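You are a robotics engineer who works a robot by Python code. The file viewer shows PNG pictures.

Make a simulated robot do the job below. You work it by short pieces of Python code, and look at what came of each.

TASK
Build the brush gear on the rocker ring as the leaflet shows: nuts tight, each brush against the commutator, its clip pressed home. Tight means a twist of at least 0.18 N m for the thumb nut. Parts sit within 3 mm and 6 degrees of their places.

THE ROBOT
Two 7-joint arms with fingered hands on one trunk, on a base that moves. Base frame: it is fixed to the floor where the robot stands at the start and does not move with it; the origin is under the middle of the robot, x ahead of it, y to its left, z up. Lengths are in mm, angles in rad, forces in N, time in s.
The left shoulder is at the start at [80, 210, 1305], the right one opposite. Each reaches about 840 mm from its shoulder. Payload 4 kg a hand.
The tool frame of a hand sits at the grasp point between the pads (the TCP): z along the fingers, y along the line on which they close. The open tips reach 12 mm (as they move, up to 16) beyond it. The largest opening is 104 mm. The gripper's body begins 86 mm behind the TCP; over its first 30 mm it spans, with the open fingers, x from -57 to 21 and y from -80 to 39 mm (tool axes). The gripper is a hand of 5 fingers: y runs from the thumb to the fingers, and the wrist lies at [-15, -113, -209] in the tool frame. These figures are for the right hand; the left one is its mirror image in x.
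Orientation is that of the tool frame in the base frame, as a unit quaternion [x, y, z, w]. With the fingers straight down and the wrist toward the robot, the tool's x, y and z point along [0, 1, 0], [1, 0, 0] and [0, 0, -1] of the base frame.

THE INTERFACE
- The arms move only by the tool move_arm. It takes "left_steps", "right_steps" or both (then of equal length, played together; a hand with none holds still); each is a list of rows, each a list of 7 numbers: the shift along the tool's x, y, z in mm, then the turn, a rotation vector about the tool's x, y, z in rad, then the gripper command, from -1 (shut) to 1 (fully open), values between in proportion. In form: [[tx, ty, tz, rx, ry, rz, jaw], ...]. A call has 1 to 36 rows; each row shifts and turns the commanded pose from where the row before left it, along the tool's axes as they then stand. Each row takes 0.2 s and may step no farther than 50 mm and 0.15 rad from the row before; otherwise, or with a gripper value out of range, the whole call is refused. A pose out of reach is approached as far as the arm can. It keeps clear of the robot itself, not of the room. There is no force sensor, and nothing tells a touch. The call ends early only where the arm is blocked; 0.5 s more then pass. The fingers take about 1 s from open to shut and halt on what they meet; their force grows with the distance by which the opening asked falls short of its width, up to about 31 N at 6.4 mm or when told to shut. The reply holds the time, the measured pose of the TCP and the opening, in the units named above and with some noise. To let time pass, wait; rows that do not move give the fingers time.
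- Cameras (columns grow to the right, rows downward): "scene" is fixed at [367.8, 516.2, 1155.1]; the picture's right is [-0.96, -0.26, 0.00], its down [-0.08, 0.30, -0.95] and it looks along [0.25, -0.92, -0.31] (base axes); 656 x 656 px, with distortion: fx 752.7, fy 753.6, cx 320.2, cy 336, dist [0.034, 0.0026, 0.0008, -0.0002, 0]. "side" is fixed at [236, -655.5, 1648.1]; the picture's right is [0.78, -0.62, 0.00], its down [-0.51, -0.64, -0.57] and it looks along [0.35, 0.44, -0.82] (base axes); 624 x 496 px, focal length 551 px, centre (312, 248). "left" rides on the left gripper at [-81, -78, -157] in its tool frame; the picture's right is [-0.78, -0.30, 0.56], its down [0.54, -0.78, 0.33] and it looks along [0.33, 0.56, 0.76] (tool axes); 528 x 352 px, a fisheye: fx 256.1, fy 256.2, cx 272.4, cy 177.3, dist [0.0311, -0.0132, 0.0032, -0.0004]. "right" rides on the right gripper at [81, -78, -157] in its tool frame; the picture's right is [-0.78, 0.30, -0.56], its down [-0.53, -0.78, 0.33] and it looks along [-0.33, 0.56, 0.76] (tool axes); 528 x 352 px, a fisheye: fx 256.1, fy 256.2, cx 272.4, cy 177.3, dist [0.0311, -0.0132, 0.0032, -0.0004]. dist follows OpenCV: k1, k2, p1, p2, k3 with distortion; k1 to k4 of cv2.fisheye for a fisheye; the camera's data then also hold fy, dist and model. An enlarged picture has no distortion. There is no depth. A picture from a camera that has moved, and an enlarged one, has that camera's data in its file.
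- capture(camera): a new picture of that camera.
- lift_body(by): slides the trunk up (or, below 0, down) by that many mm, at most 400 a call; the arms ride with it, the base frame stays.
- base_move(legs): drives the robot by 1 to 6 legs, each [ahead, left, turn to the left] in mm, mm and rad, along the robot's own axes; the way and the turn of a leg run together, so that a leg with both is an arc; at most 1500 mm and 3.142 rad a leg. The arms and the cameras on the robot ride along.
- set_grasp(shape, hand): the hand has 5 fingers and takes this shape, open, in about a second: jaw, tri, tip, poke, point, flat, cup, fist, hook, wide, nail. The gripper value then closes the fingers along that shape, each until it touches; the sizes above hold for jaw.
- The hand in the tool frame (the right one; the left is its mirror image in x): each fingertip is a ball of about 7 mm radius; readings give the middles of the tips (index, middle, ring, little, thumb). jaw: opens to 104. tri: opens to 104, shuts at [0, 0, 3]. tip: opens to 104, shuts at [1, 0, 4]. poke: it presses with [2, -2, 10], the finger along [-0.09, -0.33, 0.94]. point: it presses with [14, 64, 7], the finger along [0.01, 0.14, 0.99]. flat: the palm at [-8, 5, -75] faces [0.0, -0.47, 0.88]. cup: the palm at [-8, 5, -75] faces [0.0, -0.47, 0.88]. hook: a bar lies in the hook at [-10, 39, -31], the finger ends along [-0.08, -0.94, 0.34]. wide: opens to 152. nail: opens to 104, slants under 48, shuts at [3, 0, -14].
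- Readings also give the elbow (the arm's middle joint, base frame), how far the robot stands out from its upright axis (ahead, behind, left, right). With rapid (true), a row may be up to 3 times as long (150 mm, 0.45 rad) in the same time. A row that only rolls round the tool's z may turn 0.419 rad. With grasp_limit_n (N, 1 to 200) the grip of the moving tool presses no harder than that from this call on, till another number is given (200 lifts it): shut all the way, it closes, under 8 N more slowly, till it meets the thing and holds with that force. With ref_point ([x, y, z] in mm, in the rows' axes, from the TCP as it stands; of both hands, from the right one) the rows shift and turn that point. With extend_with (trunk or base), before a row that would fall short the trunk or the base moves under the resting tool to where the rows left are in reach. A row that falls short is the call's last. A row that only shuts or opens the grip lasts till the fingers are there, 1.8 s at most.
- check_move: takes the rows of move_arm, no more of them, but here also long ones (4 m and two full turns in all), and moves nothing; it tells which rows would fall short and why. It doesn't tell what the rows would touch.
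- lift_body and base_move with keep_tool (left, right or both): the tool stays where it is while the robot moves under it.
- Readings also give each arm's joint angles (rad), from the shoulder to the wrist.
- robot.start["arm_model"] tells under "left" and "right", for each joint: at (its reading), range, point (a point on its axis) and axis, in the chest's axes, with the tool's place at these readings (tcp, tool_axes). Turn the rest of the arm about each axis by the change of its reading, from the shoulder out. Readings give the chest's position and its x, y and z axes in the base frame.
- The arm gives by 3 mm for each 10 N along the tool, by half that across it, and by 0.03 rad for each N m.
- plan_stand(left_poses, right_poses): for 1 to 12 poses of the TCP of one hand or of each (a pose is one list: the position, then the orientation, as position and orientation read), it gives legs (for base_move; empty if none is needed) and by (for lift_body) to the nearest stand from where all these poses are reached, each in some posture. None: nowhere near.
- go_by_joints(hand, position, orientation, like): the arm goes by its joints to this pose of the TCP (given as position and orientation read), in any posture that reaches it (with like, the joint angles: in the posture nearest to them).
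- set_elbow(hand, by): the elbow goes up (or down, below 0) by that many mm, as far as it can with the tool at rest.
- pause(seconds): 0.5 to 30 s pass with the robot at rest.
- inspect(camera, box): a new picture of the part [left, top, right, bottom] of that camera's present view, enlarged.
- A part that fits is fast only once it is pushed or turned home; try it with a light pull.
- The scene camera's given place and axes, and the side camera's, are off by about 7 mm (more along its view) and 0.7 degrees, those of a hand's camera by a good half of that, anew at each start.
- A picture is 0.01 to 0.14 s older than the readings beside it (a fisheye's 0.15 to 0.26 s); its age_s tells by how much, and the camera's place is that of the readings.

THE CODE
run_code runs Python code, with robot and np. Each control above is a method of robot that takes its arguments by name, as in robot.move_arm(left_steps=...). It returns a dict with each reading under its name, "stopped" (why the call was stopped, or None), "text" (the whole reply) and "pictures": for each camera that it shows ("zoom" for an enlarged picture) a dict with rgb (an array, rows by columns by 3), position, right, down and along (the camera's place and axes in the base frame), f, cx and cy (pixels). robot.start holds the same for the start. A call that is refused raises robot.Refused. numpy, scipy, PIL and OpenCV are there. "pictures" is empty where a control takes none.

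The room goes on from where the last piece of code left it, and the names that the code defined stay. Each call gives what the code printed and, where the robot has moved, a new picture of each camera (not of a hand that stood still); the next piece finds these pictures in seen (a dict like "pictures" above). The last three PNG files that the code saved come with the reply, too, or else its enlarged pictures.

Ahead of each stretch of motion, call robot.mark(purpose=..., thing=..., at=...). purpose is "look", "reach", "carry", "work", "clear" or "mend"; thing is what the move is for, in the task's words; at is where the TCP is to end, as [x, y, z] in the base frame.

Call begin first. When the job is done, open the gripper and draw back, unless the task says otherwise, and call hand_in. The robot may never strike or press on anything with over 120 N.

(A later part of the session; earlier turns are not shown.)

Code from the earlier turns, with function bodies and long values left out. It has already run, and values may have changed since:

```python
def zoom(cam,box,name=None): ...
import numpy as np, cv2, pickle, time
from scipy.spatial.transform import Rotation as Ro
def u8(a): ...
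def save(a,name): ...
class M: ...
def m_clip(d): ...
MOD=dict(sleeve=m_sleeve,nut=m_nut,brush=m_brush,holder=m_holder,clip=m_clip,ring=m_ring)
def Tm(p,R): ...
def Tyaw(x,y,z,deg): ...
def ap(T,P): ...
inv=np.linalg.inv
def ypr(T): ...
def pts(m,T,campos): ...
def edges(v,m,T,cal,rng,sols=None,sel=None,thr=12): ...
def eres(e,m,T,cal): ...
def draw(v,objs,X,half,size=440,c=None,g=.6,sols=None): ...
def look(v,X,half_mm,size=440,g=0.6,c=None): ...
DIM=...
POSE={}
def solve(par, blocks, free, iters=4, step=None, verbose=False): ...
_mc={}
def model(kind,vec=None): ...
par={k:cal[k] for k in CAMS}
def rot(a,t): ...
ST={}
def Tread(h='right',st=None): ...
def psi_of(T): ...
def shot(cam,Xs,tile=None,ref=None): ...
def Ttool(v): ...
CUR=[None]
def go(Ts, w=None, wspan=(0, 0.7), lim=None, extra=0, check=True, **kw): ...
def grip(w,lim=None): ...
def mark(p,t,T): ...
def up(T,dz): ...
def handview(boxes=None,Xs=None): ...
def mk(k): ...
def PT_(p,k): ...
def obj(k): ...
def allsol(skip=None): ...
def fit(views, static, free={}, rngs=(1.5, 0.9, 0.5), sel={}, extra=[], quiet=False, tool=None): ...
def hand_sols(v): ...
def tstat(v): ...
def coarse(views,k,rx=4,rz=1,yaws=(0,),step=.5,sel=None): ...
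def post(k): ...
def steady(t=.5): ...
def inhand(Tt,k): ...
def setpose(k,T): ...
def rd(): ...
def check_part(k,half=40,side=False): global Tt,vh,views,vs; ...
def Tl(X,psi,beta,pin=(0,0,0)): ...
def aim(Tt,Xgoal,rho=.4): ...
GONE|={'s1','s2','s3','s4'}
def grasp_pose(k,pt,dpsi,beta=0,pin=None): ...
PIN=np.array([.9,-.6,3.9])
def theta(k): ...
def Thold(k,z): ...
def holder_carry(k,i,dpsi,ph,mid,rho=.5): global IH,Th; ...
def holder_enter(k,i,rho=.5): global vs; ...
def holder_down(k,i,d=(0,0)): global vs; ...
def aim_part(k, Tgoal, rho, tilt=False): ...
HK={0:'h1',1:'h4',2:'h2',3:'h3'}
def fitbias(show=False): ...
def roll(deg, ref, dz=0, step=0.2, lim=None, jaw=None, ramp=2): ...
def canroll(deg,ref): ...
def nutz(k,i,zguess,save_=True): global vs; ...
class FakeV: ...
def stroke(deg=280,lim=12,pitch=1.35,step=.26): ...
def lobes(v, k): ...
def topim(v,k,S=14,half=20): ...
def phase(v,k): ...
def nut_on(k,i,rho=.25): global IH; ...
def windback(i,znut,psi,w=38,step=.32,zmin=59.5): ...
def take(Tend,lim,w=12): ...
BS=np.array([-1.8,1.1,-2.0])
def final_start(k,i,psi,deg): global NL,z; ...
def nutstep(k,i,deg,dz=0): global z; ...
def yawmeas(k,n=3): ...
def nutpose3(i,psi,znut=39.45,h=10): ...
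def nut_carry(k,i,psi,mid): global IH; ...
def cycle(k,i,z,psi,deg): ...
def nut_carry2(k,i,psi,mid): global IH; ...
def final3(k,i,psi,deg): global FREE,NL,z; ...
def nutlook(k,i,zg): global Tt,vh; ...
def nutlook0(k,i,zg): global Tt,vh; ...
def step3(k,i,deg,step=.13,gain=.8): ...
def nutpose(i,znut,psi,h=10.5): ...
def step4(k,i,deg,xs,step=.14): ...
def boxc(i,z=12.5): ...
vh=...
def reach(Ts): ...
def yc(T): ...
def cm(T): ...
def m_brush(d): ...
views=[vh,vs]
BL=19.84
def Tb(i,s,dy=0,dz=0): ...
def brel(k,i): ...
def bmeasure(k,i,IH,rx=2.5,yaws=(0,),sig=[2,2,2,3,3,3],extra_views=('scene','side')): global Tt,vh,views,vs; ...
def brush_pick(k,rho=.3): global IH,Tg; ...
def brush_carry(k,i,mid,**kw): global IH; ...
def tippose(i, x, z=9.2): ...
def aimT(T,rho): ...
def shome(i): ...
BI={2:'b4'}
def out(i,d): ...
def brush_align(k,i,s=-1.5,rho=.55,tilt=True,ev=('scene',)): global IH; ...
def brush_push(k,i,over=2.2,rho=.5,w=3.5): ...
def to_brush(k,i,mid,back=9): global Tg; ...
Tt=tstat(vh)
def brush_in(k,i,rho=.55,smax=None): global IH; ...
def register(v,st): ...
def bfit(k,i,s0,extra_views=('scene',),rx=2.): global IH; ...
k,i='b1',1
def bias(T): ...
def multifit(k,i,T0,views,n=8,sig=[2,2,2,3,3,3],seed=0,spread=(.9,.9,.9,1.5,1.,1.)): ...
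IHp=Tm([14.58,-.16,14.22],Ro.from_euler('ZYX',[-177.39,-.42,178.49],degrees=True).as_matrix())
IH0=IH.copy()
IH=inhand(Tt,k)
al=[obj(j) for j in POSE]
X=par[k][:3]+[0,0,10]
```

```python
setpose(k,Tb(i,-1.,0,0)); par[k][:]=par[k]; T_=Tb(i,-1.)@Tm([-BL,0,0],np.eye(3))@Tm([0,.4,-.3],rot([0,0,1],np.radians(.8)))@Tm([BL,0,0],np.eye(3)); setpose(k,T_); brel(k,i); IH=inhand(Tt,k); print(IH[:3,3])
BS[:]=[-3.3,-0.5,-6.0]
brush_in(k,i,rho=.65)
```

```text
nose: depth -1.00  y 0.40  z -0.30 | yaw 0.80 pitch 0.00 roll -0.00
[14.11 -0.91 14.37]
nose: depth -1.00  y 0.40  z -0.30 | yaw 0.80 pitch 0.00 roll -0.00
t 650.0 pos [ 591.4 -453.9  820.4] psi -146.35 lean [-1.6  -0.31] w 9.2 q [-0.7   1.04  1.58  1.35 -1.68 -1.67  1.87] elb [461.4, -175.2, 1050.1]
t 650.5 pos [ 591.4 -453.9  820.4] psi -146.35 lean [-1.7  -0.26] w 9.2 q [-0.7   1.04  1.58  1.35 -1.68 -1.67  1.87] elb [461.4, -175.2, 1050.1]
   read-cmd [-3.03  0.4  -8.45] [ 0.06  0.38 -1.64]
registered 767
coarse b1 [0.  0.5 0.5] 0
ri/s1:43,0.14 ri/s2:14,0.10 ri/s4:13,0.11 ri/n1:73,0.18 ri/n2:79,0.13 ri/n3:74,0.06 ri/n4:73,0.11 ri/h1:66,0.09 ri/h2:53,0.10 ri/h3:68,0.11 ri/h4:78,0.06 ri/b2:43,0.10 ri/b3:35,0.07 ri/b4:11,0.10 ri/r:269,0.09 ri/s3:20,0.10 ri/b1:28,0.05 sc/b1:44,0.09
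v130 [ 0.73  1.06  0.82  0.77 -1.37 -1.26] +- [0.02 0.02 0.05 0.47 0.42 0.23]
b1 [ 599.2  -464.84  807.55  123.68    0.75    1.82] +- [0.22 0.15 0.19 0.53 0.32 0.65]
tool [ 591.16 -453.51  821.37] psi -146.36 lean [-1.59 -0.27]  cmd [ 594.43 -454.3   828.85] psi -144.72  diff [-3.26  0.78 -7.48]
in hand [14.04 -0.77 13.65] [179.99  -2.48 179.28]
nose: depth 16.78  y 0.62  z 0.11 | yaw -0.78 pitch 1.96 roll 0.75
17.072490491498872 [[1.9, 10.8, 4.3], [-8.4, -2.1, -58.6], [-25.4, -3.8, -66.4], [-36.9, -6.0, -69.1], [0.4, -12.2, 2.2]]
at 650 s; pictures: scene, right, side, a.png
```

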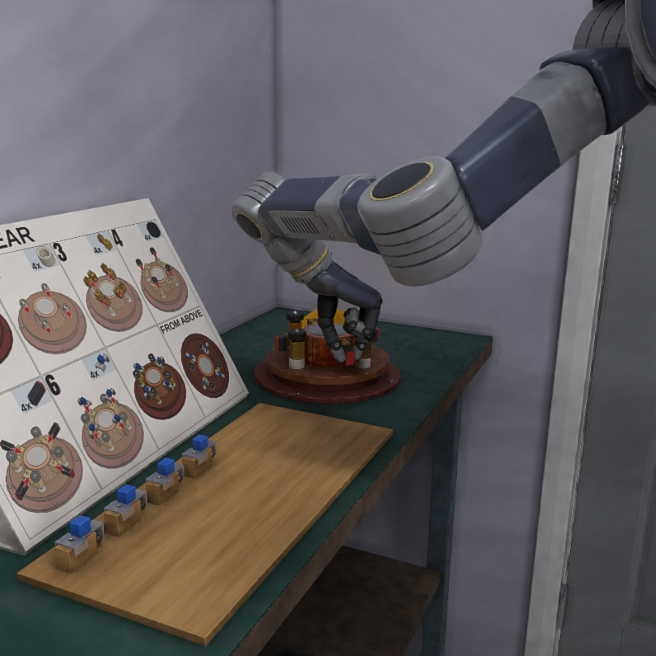

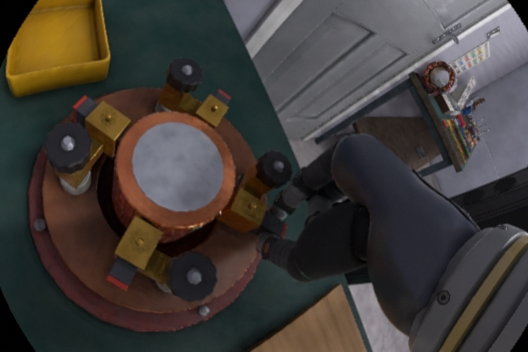

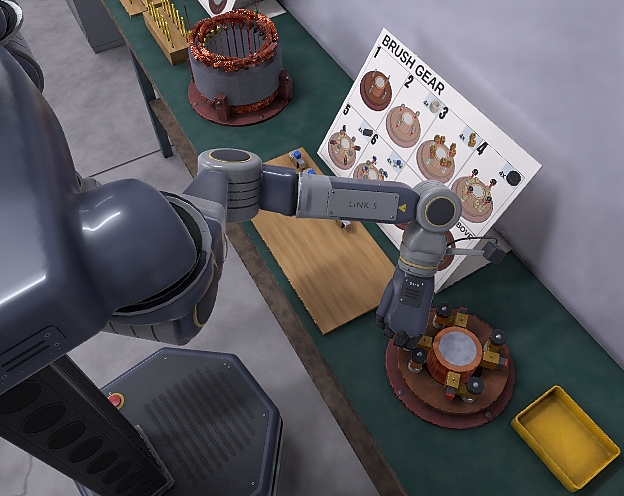

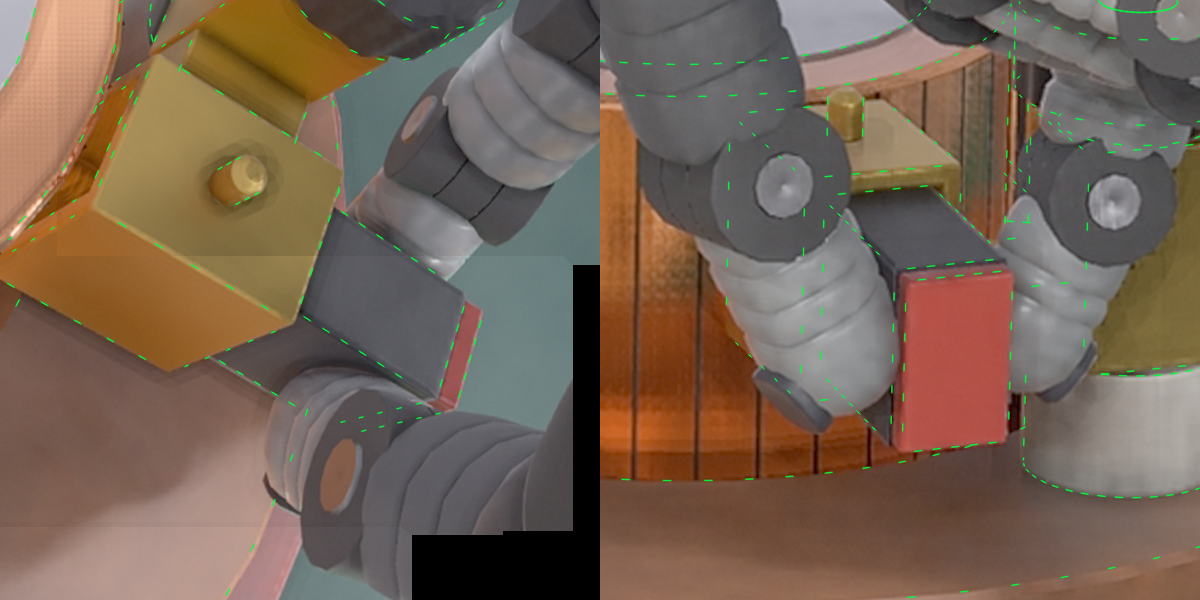

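```python
BI[1]='b1'
BS[:]=[-3.4,-0.6,-6.8]
brush_push(k,i,over=1.8,w=2.)
```

```text
nose: depth 16.78  y 0.62  z 0.11 | yaw -0.78 pitch 1.96 roll 0.75
t 655.2 pos [ 588.5 -450.3  818.6] psi -145.78 lean [-1.59 -0.07] w 0.1 q [-0.72  1.03  1.59  1.36 -1.68 -1.66  1.86] elb [457.9, -171.7, 1052.5]
t 655.7 pos [ 588.2 -450.3  818.7] psi -145.78 lean [-1.59 -0.07] w 0.1 q [-0.72  1.03  1.59  1.37 -1.68 -1.66  1.86] elb [457.9, -171.7, 1052.5]
   read-cmd [-4.77  2.22 -9.39] [ 0.27  0.28 -1.91]
[[1.6, 3.8, 4.5], [-9.0, -4.1, -55.1], [-24.6, -6.2, -63.8], [-37.1, -7.5, -68.0], [-0.9, -5.8, 2.8]]
registered 762
coarse b1 [-1.   0.  -1.5] 0
ri/s1:42,0.13 ri/s2:16,0.24 ri/s4:14,0.12 ri/n1:74,0.18 ri/n2:80,0.11 ri/n3:75,0.06 ri/n4:78,0.10 ri/h1:63,0.14 ri/h2:57,0.10 ri/h3:71,0.12 ri/h4:78,0.08 ri/b2:47,0.19 ri/b3:33,0.08 ri/b4:14,0.07 ri/r:272,0.08 ri/s3:18,0.12 ri/b1:35,0.05 sc/b1:5,0.06
v131 [ 0.52  1.15 -0.15  0.53 -1.04 -0.71] +- [0.02 0.02 0.05 0.46 0.41 0.23]
b1 [ 604.23 -471.99  806.8   125.9    -0.53    1.15] +- [0.25 0.12 0.2  0.36 0.5  0.49]
tool [ 588.67 -450.    820.01] psi -145.68 lean [-1.46 -0.07]  cmd [ 592.97 -452.52  828.09] psi -143.88  diff [-4.3   2.52 -8.08]
in hand [27.11 -0.74 12.84] [178.45  -1.95 178.25]
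nose: depth 25.65  y -0.01  z -0.84 | yaw 1.42 pitch 1.29 roll -0.52
home depth 26.11379970940247
push back 1.9 mm
at 656 s; pictures: scene, right, side, a.png
```

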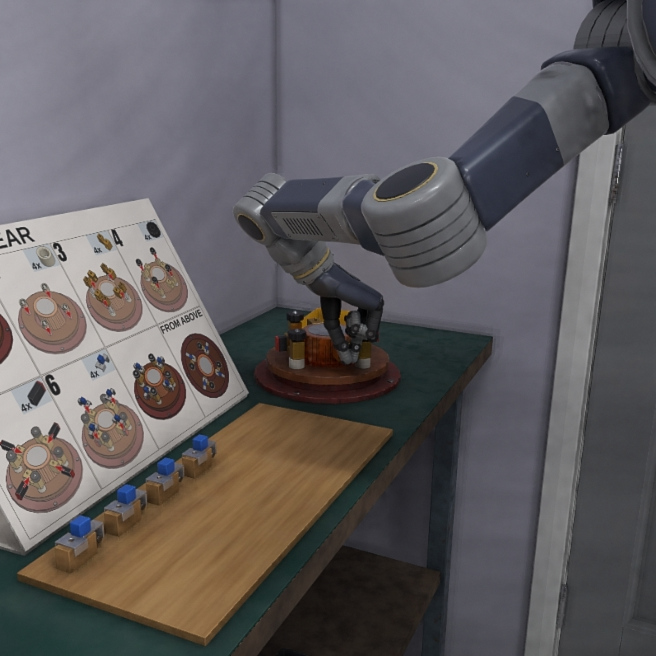

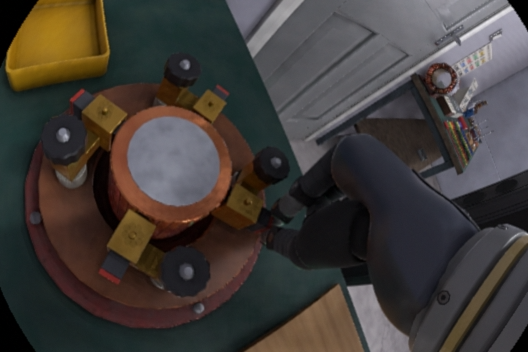

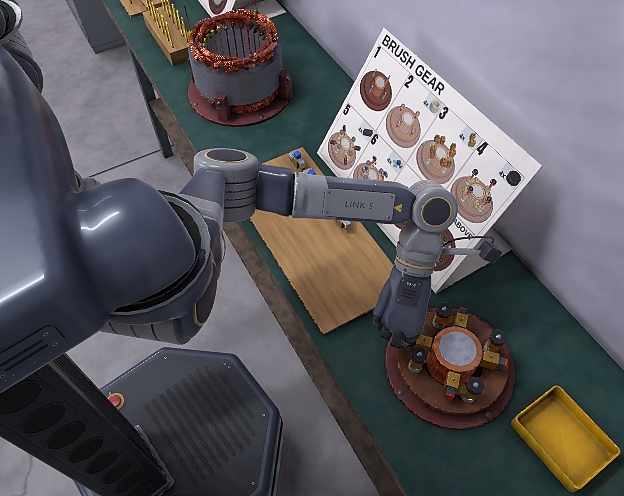

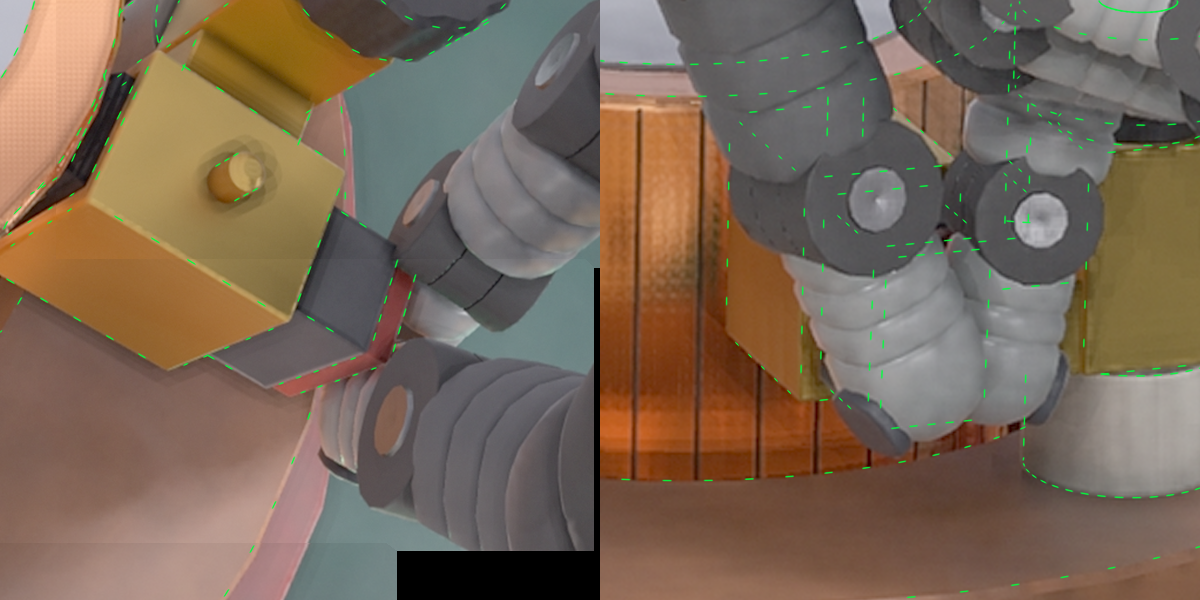

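```python
CK=['c1','c2','c3','c4']
vs=shot('scene',[par[j][:3]+[0,-10,0] for j in CK]); vd=shot('side',[par[j][:3]+[0,-10,0] for j in CK[:2]])
save(np.vstack([np.hstack([u8(look(vs,ap(PT_(par,j),[12,0,0]),30,640)[0]) for j in ('c1','c4')]),np.hstack([draw(vs,[obj('c1')],ap(PT_(par,'c1'),[12,0,0]),30,640),draw(vd,[obj('c1')],ap(PT_(par,'c1'),[12,0,0]),30,640)])]),'a.png')
p1=zoom('scene',[70,355,160,480]); p2=zoom('scene',[125,335,235,430])
save(p1['rgb'],'b.png'); save(p2['rgb'],'c.png')
```

```text
at 656 s; pictures: a.png, b.png, c.png
```

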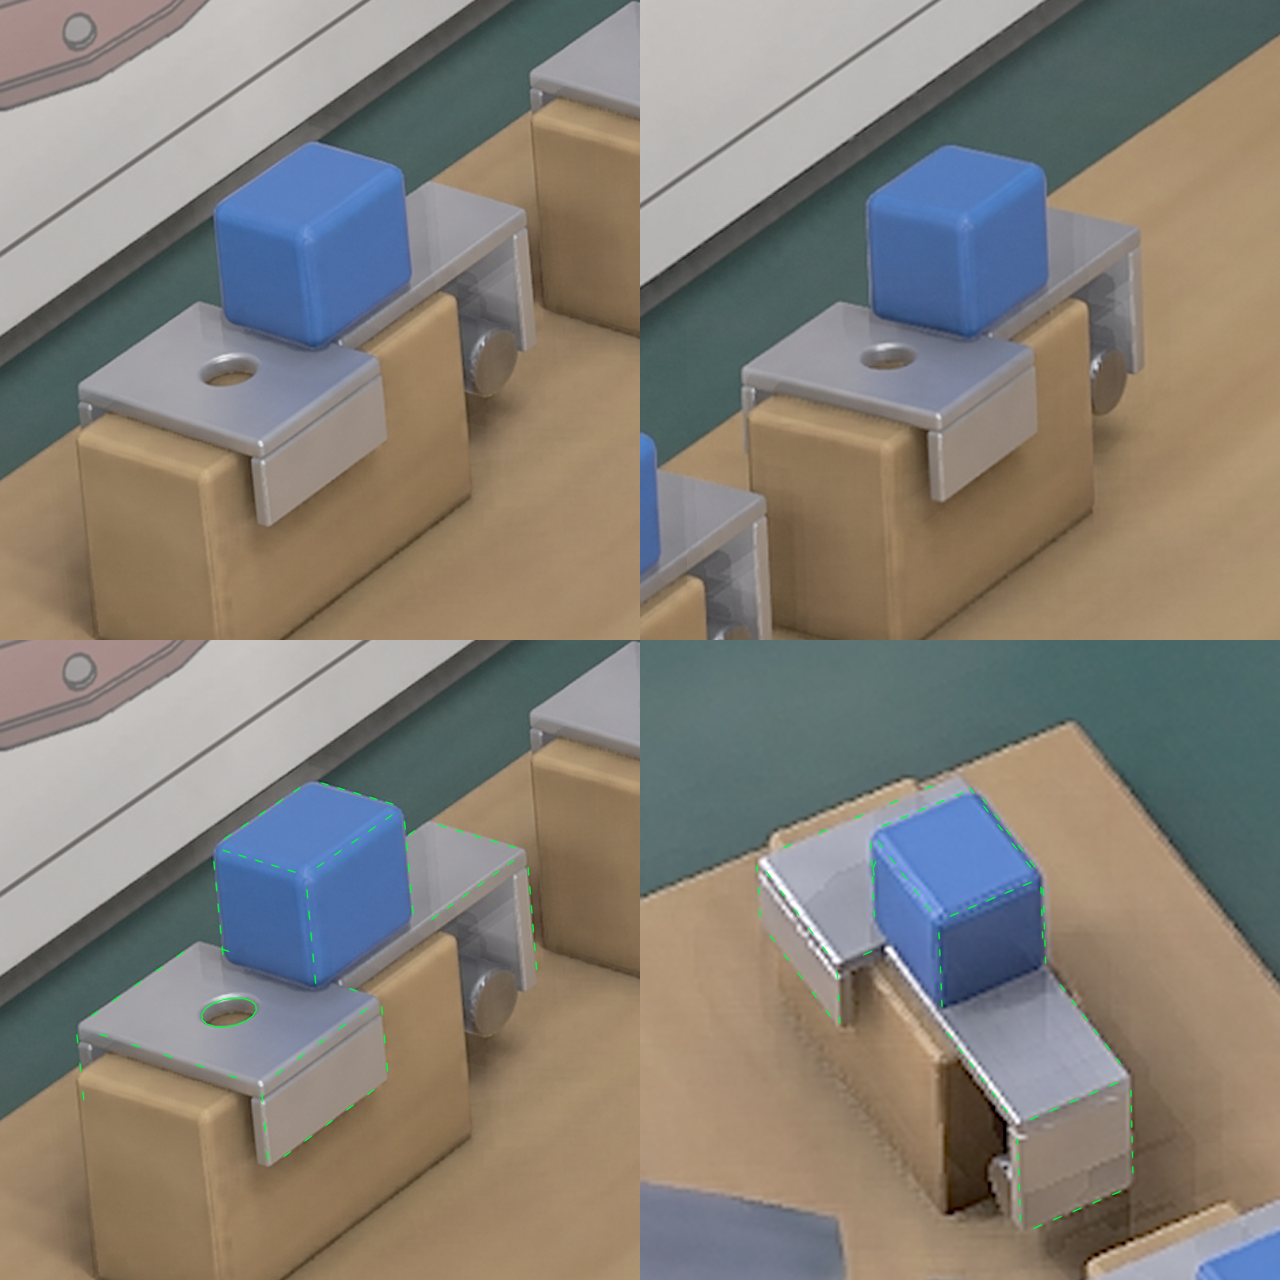

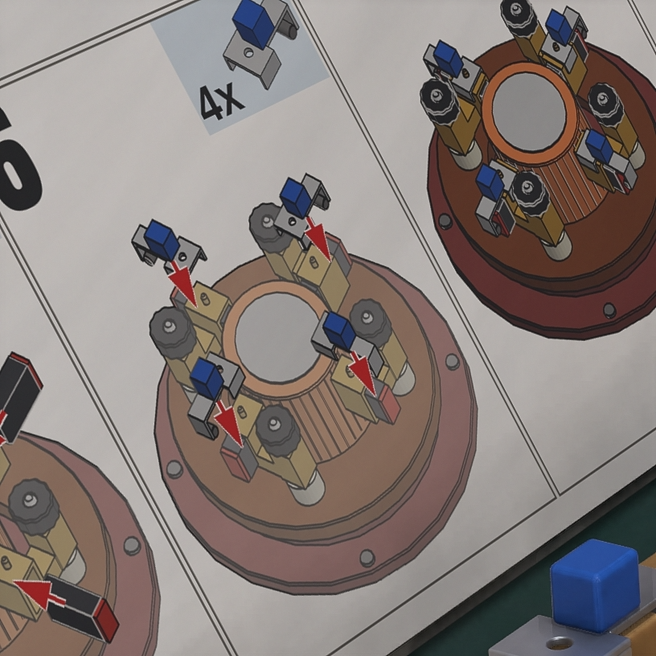

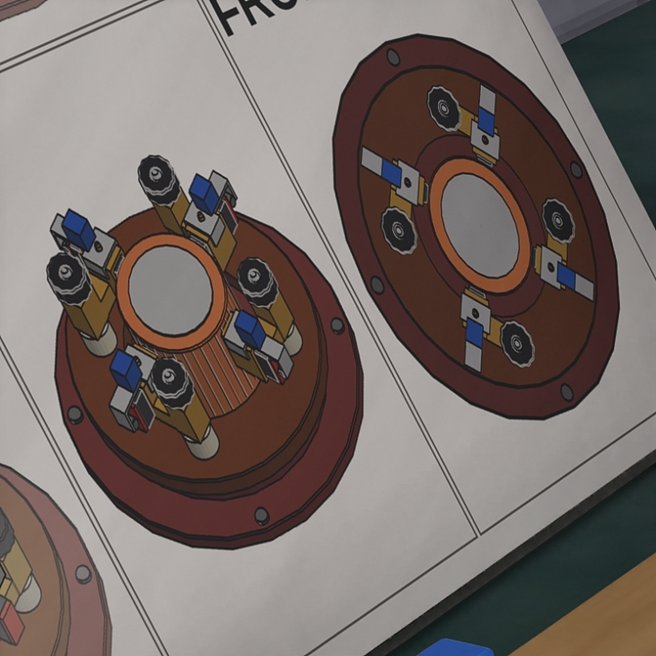

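```python
m_clip0=m_clip
def m_clip2(d):
    m=M(); t=d['t']; m.cur='plate'; l=d['pl']/2; w=d['pw']/2
    m.box((-l,l),(-w,w),(0,t),bottom=False,edges=False); m.poly([(-l,-w,t),(l,-w,t),(l,w,t),(-l,w,t)],7)
    m.circ((0,0,t),d['hr'],16)
    for sg in(1,-1):
        m.box((-l,l),sorted((sg*w,sg*(w-t))),(-d['fl'],0),edges=False)
        m.line((-l,sg*w,-d['fl']),(l,sg*w,-d['fl']),7)
        for x in(-l,l): m.line((x,sg*w,-d['fl']),(x,sg*w,t),4)
    m.cur='tail'; w=d['tw']/2; e=d['te']
    m.box((l,e),(-w,w),(0,t),edges=False); m.box((e-t,e),(-w,w),(-d['td'],t),edges=False)
    m.line((e,-w,t),(e,w,t)); m.line((e,-w,-d['td']),(e,w,-d['td']))
    for sg in(1,-1): m.line((d['cx']+d['cl']/2,sg*w,t),(e,sg*w,t),6); m.line((e,sg*w,-d['td']),(e,sg*w,t),6)
    m.cur='cube'; m.box((d['cx']-d['cl']/2,d['cx']+d['cl']/2),(-d['cw']/2,d['cw']/2),(t,t+d['ch']),bottom=False)
    m.cur='roll'; a=np.arange(16)*np.pi/8; r=d['rr']
    m.box((d['rx']-.72*r,d['rx']+.72*r),(-d['rw']/2,d['rw']/2),(d['rz']-.72*r,d['rz']+.72*r),edges=False)
    for sg in(1,-1): m.add(np.stack([d['rx']+r*np.cos(a),0*a+sg*d['rw']/2,d['rz']+r*np.sin(a)],1),np.stack([-np.sin(a),0*a,np.cos(a)],1))
    return m.done()
D_=dict(zip(DIM['clip'],par['clip'])); D_.update(rx=29.3,rz=-13.5,rr=3.4,rw=12.); DIM['clip']=D_; par['clip']=np.array(list(D_.values())); MOD['clip']=m_clip2; _mc.clear()
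save(np.hstack([draw(vs,[obj(j)],ap(PT_(par,j),[27,0,-8]),14,500) for j in ('c1','c4')]+[draw(vd,[obj('c1')],ap(PT_(par,'c1'),[27,0,-8]),14,500)]),'a.png')
```

```text
at 656 s; pictures: a.png
```

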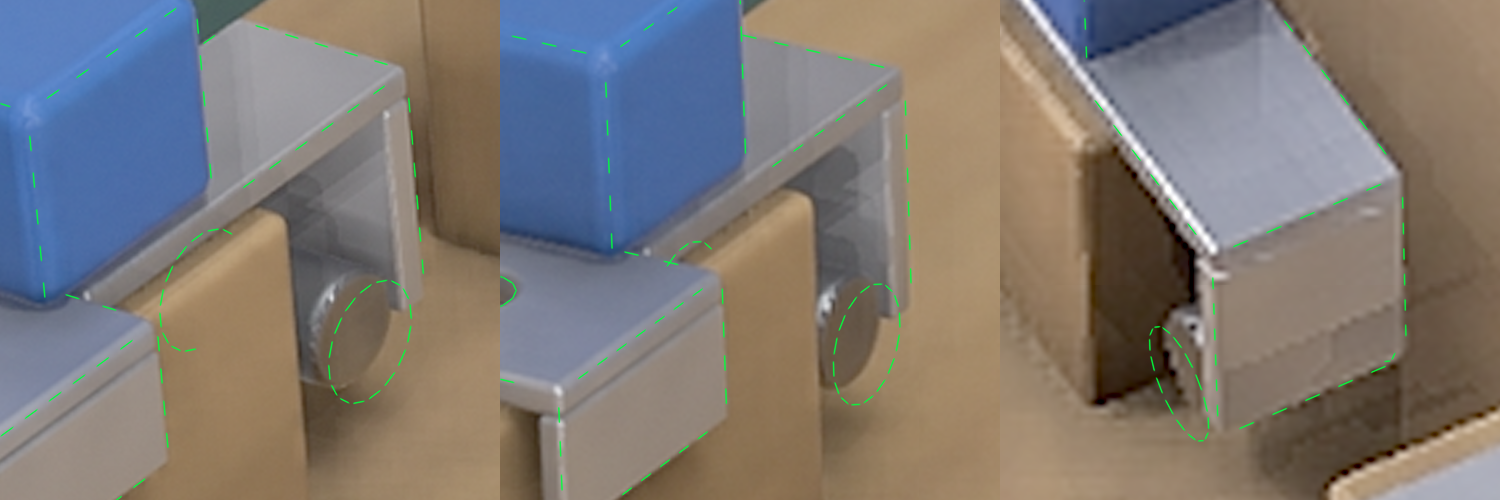

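```python
par['clip'][-4:]=[29.3,-13.0,3.2,9.8]; c0=par['clip'].copy()
for rng in(.8,.5,.4):
    B=[]
    for v,js in((vs,CK),(vd,CK[:2])):
        for j in js:
            m,T=obj(j); P,_=pts(m,T,v.pose(par)[0]); e=edges(v,m,T,par,rng,allsol(j),sel=(m.tag=='roll')&(m.P[:,1]<0),thr=8)
            if e is not None and len(e['idx']): B.append((lambda p,e=e,j=j:eres(e,model('clip',p['clip']),PT_(p,j),p)/.15,['clip'],1.))
    B+=[(lambda p:(p['clip']-c0)/np.r_[[1e-3]*12,1,1,.5,1.5],['clip'],None)]
    sd=solve(par,B,['clip'],3)
print(par['clip'][-4:],sd['clip'][-4:])
save(np.hstack([draw(vs,[obj(j)],ap(PT_(par,j),[27,0,-8]),14,500) for j in ('c1','c4')]+[draw(vd,[obj('c1')],ap(PT_(par,'c1'),[27,0,-8]),14,500)]),'a.png')
def Tc(i,h=0,dx=0,dy=0): return PT_(par,HK[i])@Tm([-4.01+dx,-31.94+dy,25.24+h],np.eye(3))
PCL=np.array([14.3,0,11.0])
for kk in CK:
    T=cm(grasp_pose(kk,PCL,90)); print(kk,np.round(T[:3,3]),round(psi_of(T)),reach([out(1,10),up(out(1,10),60),cm(Tl([620,-300,890],-80,0)),up(T,60),T]))
```

```text
[ 28.95 -12.94   3.13  10.03] [0.07 0.07 0.03 0.11]
c1 [712.   5. 812.] -8 every row is in reach
c2 [703. -57. 812.] -8 every row is in reach
c3 [ 695. -118.  812.] -8 every row is in reach
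c4 [ 687. -179.  812.] -8 every row is in reach
at 656 s; pictures: scene, side, a.png
```

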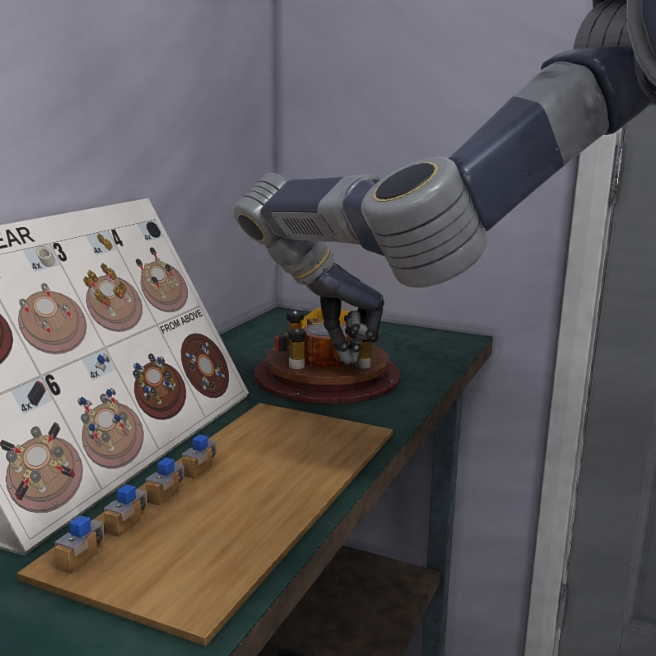

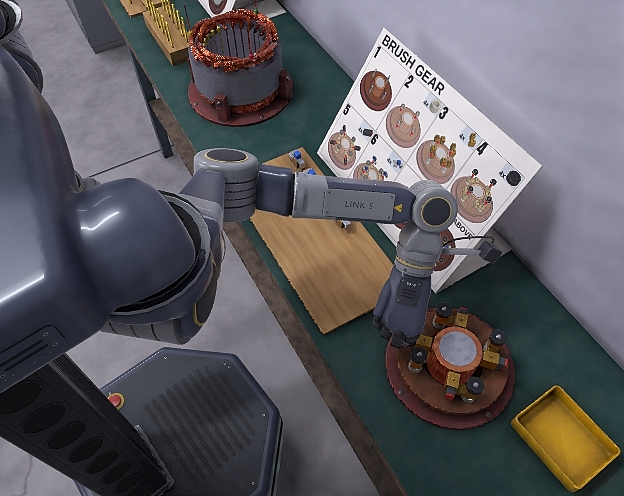

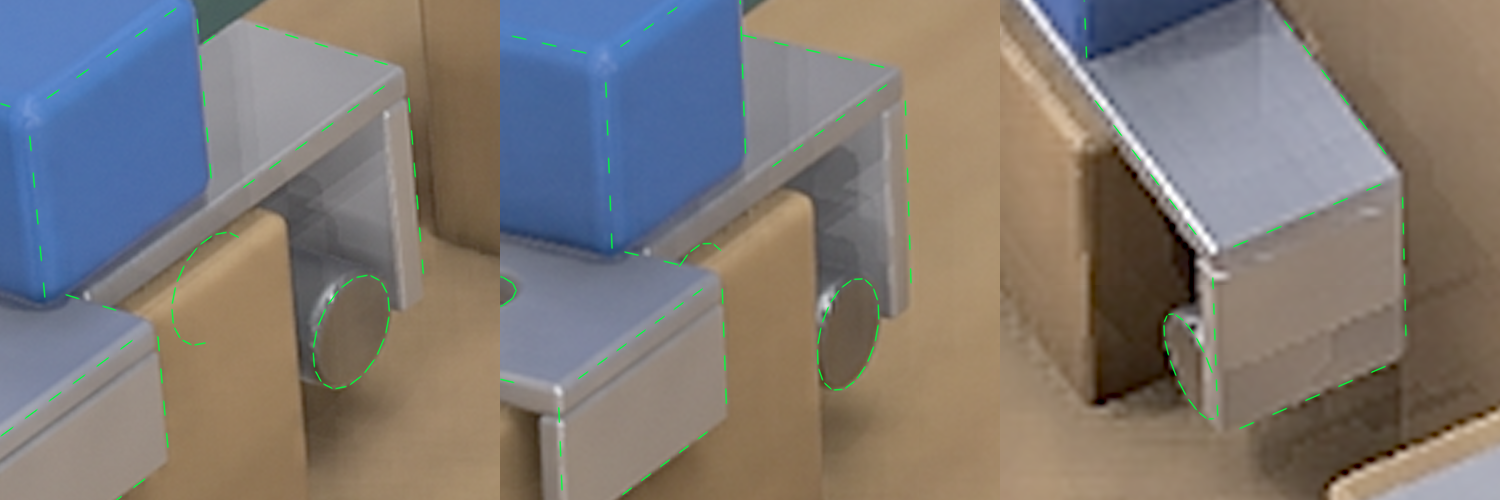

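```python
DIM['clip']=dict(zip(DIM['clip'],par['clip']))
BS[:]=[-3.4,-0.8,-6.3]
k='c4'; Tg=grasp_pose(k,PCL,90)
mark('reach','clip',Tg)
go([out(1,10),up(out(1,14),55),cm(Tl([630,-300,880],-75,0,PIN)),cm(up(Tg,58)),cm(up(Tg,22))],w=27,wspan=(0,.35),vmax=38,blend=20)
steady(); check_part(k)
```

```text
t 661.4 pos [ 691.2 -181.2  828.2] psi -9.41 lean [-0.07  0.09] w 26.9 q [-1.46  0.84  1.52  1.61 -0.88 -0.99  0.07] elb [281.0, -134.0, 1001.9]
t 661.9 pos [ 691.2 -181.2  828.2] psi -9.41 lean [-0.07  0.09] w 26.9 q [-1.46  0.84  1.52  1.61 -0.88 -0.99  0.07] elb [281.0, -134.0, 1001.9]
ri/n3:6,0.04 ri/n4:12,0.10 ri/h4:16,0.11 ri/c1:127,0.10 ri/c2:137,0.09 ri/c3:131,0.09 ri/r:47,0.10 ri/c4:103,0.05 sc/c4:127,0.05
v132 [-0.09 -0.4  -0.03  1.41  1.73  0.7 ] +- [0.06 0.03 0.05 0.36 1.33 0.2 ]
c4 [ 692.22 -165.38  790.07  -99.26] +- [0.04 0.06 0.05 0.1 ]
tool [ 690.31 -180.96  827.7 ] psi -9.42 lean [-0.32  0.16]  cmd [ 686.54 -179.25  833.27] psi -7.68  diff [ 3.77 -1.72 -5.56]
   read-cmd [ 4.66 -1.95 -5.07] [ 0.09  0.08 -1.73]
moved [-0.02  0.01 -0.    0.02]
at 662 s; pictures: scene, right, side, a.png
```

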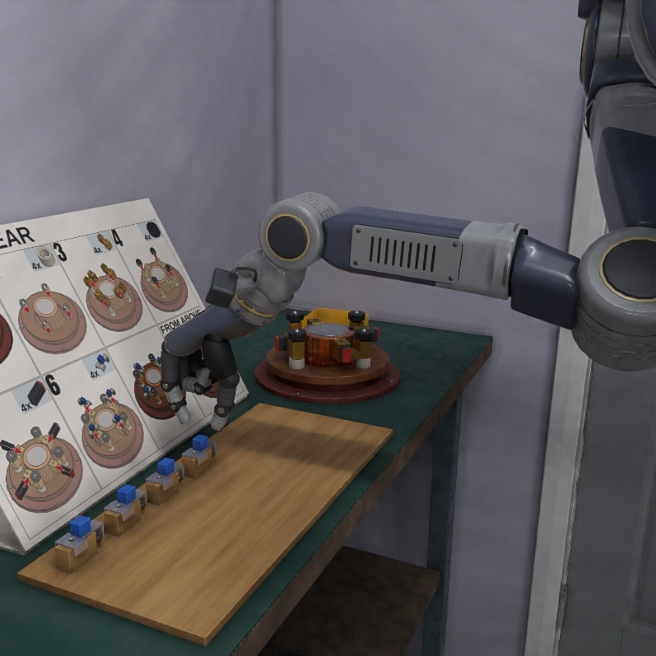

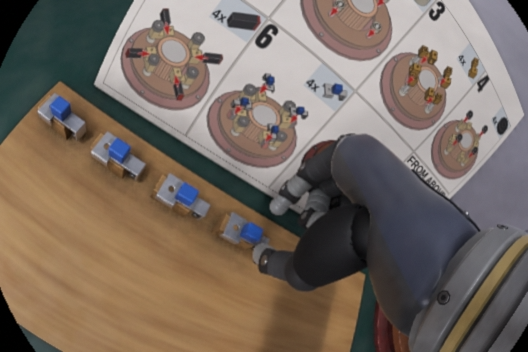

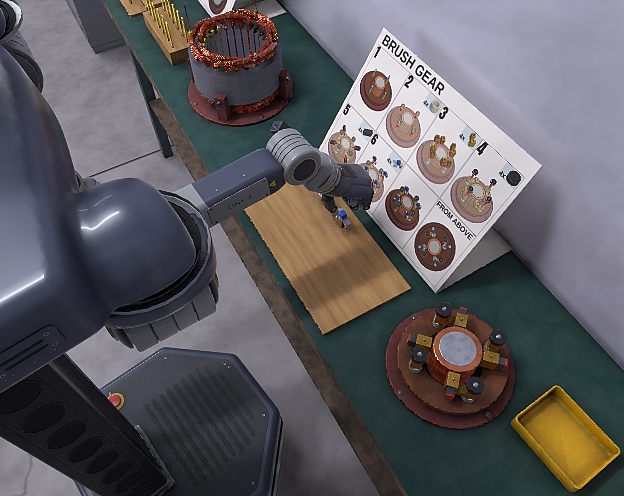

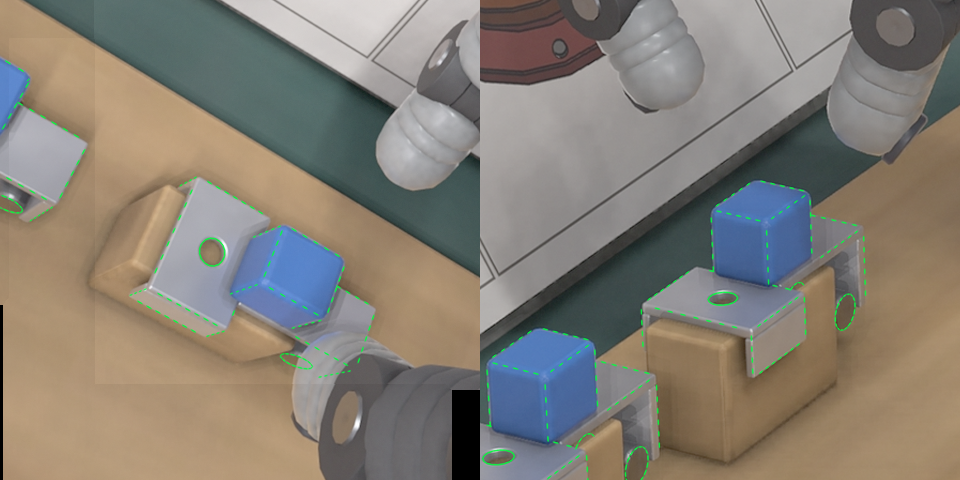

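```python
Tt_c=Tt.copy(); vh_c=vh
vs=shot('scene',[boxc(i) for i in range(4)]+[ap(Tb(i,26),[BL,0,10]) for i in range(4)]); vd=shot('side',[boxc(i) for i in range(4)]+[ap(Tb(i,26),[BL,0,10]) for i in range(4)])
old={j:par[j].copy() for j in list(HK.values())+list(BI.values())}
for i in range(4): setpose(BI[i],Tb(i,shome(i),0,-.5))
fit([vs,vd],[],{**{j:[.15,.15,.1,.4,.15,.15] for j in HK.values()},**{j:[1,1,.4,1,1,1] for j in BI.values()}},rngs=(1.,.6,.4))
for i in range(4): print(i,'home %.2f'%shome(i),np.round(par[HK[i]]-old[HK[i]],2)); brel(BI[i],i)
al=[obj(j) for j in POSE]
save(np.vstack([np.hstack([draw(v,al,ap(Tb(i,26),[8,0,10]),26,380) for i in range(4)]) for v in (vs,vd)]),'a.png')
```

```text
sc/h1:64,0.08 sc/h4:84,0.06 sc/h2:49,0.05 sc/h3:49,0.10 sc/b4:32,0.11 sc/b3:16,0.14 sc/b2:41,0.14 sc/b1:39,0.15 si/h1:67,0.06 si/h4:69,0.06 si/h2:74,0.05 si/h3:75,0.08 si/b4:46,0.08 si/b3:42,0.07 si/b2:26,0.06 si/b1:53,0.15
h1 [ 668.69 -460.22  805.51   33.27    0.09    0.16] +- [0.05 0.05 0.04 0.1  0.09 0.12]
h4 [ 579.17 -491.26  805.49  124.25    0.03   -0.14] +- [0.04 0.05 0.05 0.1  0.09 0.11]
h2 [ 610.25 -580.97  805.31 -146.38   -0.25   -0.03] +- [0.06 0.05 0.05 0.11 0.09 0.11]
h3 [ 700.01 -549.86  805.43  -56.07   -0.08   -0.33] +- [0.05 0.05 0.05 0.11 0.1  0.11]
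b4 [ 590.66 -555.18  807.67 -145.34   -0.44    0.02] +- [0.07 0.1  0.09 0.29 0.31 0.28]
b3 [ 674.51 -569.19  807.67  -56.7    -0.43    0.15] +- [0.18 0.09 0.14 0.39 0.43 0.37]
b2 [ 688.29 -485.95  807.9    32.97   -0.      0.34] +- [0.12 0.15 0.09 0.42 0.41 0.33]
b1 [ 605.05 -471.87  807.71  123.61   -0.35    0.35] +- [0.11 0.1  0.1  0.34 0.39 0.27]
0 home 25.33 [-0.09  0.05  0.06 -0.25  0.11 -0.06]
nose: depth 25.36  y -0.20  z -0.10 | yaw -0.29 pitch 0.18 roll -0.08
1 home 26.06 [-0.05  0.06  0.02 -0.22  0.04 -0.  ]
nose: depth 26.10  y -0.07  z -0.20 | yaw -0.64 pitch 0.50 roll -0.38
2 home 25.74 [ 0.1  -0.02 -0.01 -0.13  0.05  0.03]
nose: depth 25.61  y -0.72  z -0.37 | yaw 1.04 pitch 0.04 roll -0.19
3 home 25.77 [-0.07  0.06  0.02 -0.57 -0.    0.16]
nose: depth 25.75  y 0.27  z -0.25 | yaw -0.63 pitch 0.48 roll -0.35
at 662 s; pictures: a.png
```

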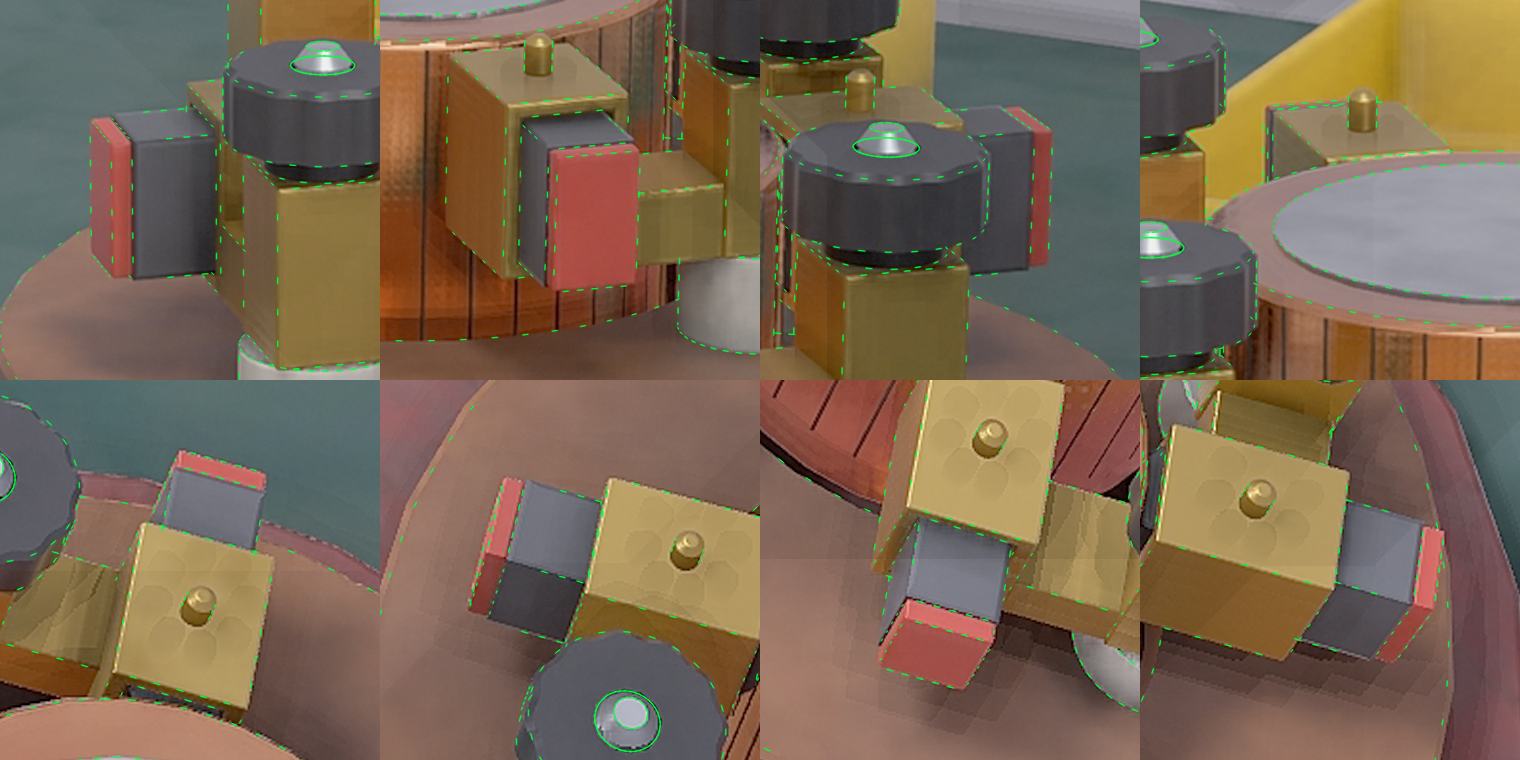

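```python
Tt=Tt_c.copy()
def crel(k,i):
    R=inv(Tc(i))@PT_(par,k); e=ypr(R); r=ap(R,[25.8,0,-12.94])
    print('hole: x %.2f y %.2f h %.2f | yaw %.2f pitch %.2f roll %.2f | roller x %.2f y %.2f'%(*R[:3,3],*e,r[0]-25.8,r[1])); return R[:3,3],e
def cmeasure(k,i,IH,rx=2.5,yaws=(0,),sig=[2,2,2,3,3,3],ev=('scene','side'),Tabs=None,multi=0):
    global vh,vs,views,Tt
    R_=Tyaw(*par['r']); T0=Tread()@IH if Tabs is None else Tabs; X=ap(T0,[10,0,-2])
    Xs=[ap(T0,[0,0,0]),boxc(i,20),ap(T0,[25,0,-5])]+[boxc(j,20) for j in range(4)]+[post(j)+[0,0,40] for j in range(4)]+[ap(R_,[85*np.cos(a),85*np.sin(a),0]) for a in np.arange(6)*np.pi/3]+[ap(R_,[0,0,39])]
    vh=handview(Xs=Xs); views=[vh]+[shot(c,[X]) for c in ev]
    st=[j for j in POSE if j!=k]; setpose(k,T0)
    register(vh,st); Tt=Ttool(vh)
    T0=Tt@IH if Tabs is None else Tabs; setpose(k,T0); coarse(views,k,rx,1.5,yaws)
    fit(views,st,{k:sig},rngs=(1,.6,.4)); Tt=tstat(vh)
    if multi: multifit(k,i,PT_(par,k),views,n=multi,sig=sig)
    IH2=inhand(Tt,k); print('in hand',IH2[:3,3],ypr(IH2)); crel(k,i)
    al=[obj(j) for j in POSE]
    save(np.hstack([draw(v,al,X,30,1500//len(views) if len(views)>2 else 640) for v in views]),'a.png'); return IH2
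def clip_pick(k,rho=.4):
    global Tg,IH
    Tg=grasp_pose(k,PCL,90)
    T=aim(Tt,Tg[:3,3],rho); T[:3,:3]=rot([0,0,1],np.radians(psi_of(Tg)-psi_of(Tt)))@T[:3,:3]
    go([T],w=24,wspan=(0,.6),vmax=7,acc=4); rd()
    d=ap(inv(Tread()),ap(PT_(par,k),PCL)); print('knob in hand',d); assert abs(d[0]-.9)<3 and abs(d[1])<4 and 1<d[2]<5.8
    grip(0,10); assert 5<ST['right_width']<14
    GONE.add(k); IH=inv(Tg)@PT_(par,k)
def clip_carry(k,i,mid,**kw):
    global IH
    Th=Tc(i,21,1.5)@inv(IH)
    mark('carry','clip',Tc(i)@inv(IH))
    go([up(CUR[0],30),up(CUR[0],80)]+[cm(m) for m in mid]+[cm(up(Th,36)),cm(Th)],vmax=36,blend=22); steady(); rd()
    par[k]=np.zeros(6); IH=cmeasure(k,i,IH,rx=3,yaws=(-4,-2,0,2,4),**kw)
k,i='c4',2
clip_pick(k)
clip_carry(k,i,[Tl([630,-380,897],-32,0,PIN)])
```

```text
t 663.1 pos [ 690.5 -180.   805.9] psi -8.92 lean [-0.24  0.1 ] w 24.8 q [-1.47  0.8   1.54  1.57 -0.85 -0.95  0.1 ] elb [274.7, -139.9, 994.4]
   read-cmd [ 3.98 -0.9  -5.07] [ 0.1   0.24 -1.41]
knob in hand [ 0.41 -0.63  4.84]
t 664.6 pos [ 690.7 -180.4  806.1] psi -8.92 lean [-0.24  0.1 ] w 9.8 q [-1.47  0.8   1.54  1.57 -0.85 -0.95  0.1 ] elb [277.3, -140.7, 996.5]
tips [[1.3, 11.0, 4.9], [-9.2, -2.9, -51.4], [-25.2, -7.3, -60.0], [-36.0, -7.7, -66.0], [-0.6, -11.4, 2.7]]
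t 668.4 pos [ 582.9 -562.8  864.7] psi -56.17 lean [-0.32  0.26] w 8.9 q [-0.73  0.75  1.66  2.   -0.63 -1.2  -0.23] elb [414.9, -205.3, 985.5]
t 668.9 pos [ 583.  -562.9  865.1] psi -56.17 lean [-0.32  0.26] w 8.9 q [-0.73  0.75  1.66  2.   -0.63 -1.2  -0.23] elb [414.9, -205.3, 985.5]
   read-cmd [-5.59  0.15 -7.79] [ 0.07  0.16 -1.4 ]
registered 832
coarse c4 [0. 0. 0.] 2
ri/s1:31,0.24 ri/s2:12,0.21 ri/s4:40,0.19 ri/n1:77,0.17 ri/n2:79,0.14 ri/n3:80,0.07 ri/n4:84,0.12 ri/h1:71,0.06 ri/h2:54,0.09 ri/h3:66,0.06 ri/h4:72,0.10 ri/b1:44,0.05 ri/b2:44,0.05 ri/b3:23,0.06 ri/b4:23,0.09 ri/r:286,0.09 ri/s3:21,0.09 ri/c4:88,0.06 sc/c4:120,0.09
v133 [-0.22 -0.06  0.16  1.26  4.49  1.31] +- [0.02 0.03 0.05 0.47 0.48 0.21]
c4 [ 594.23 -553.41  850.68 -145.22   -0.84   -0.84] +- [0.03 0.06 0.04 0.18 0.2  0.1 ]
tool [ 581.99 -562.51  865.62] psi -56.12 lean [-0.48  0.3 ]  cmd [ 588.59 -563.05  872.89] psi -54.78  diff [-6.6   0.54 -7.27]
in hand [15.29 -0.6  14.89] [179.1    0.62 179.68]
hole: x 2.12 y -0.08 h 20.00 | yaw 1.16 pitch -0.82 roll -0.59 | roller x 2.29 y 0.31
at 669 s; pictures: scene, right, side, a.png
```

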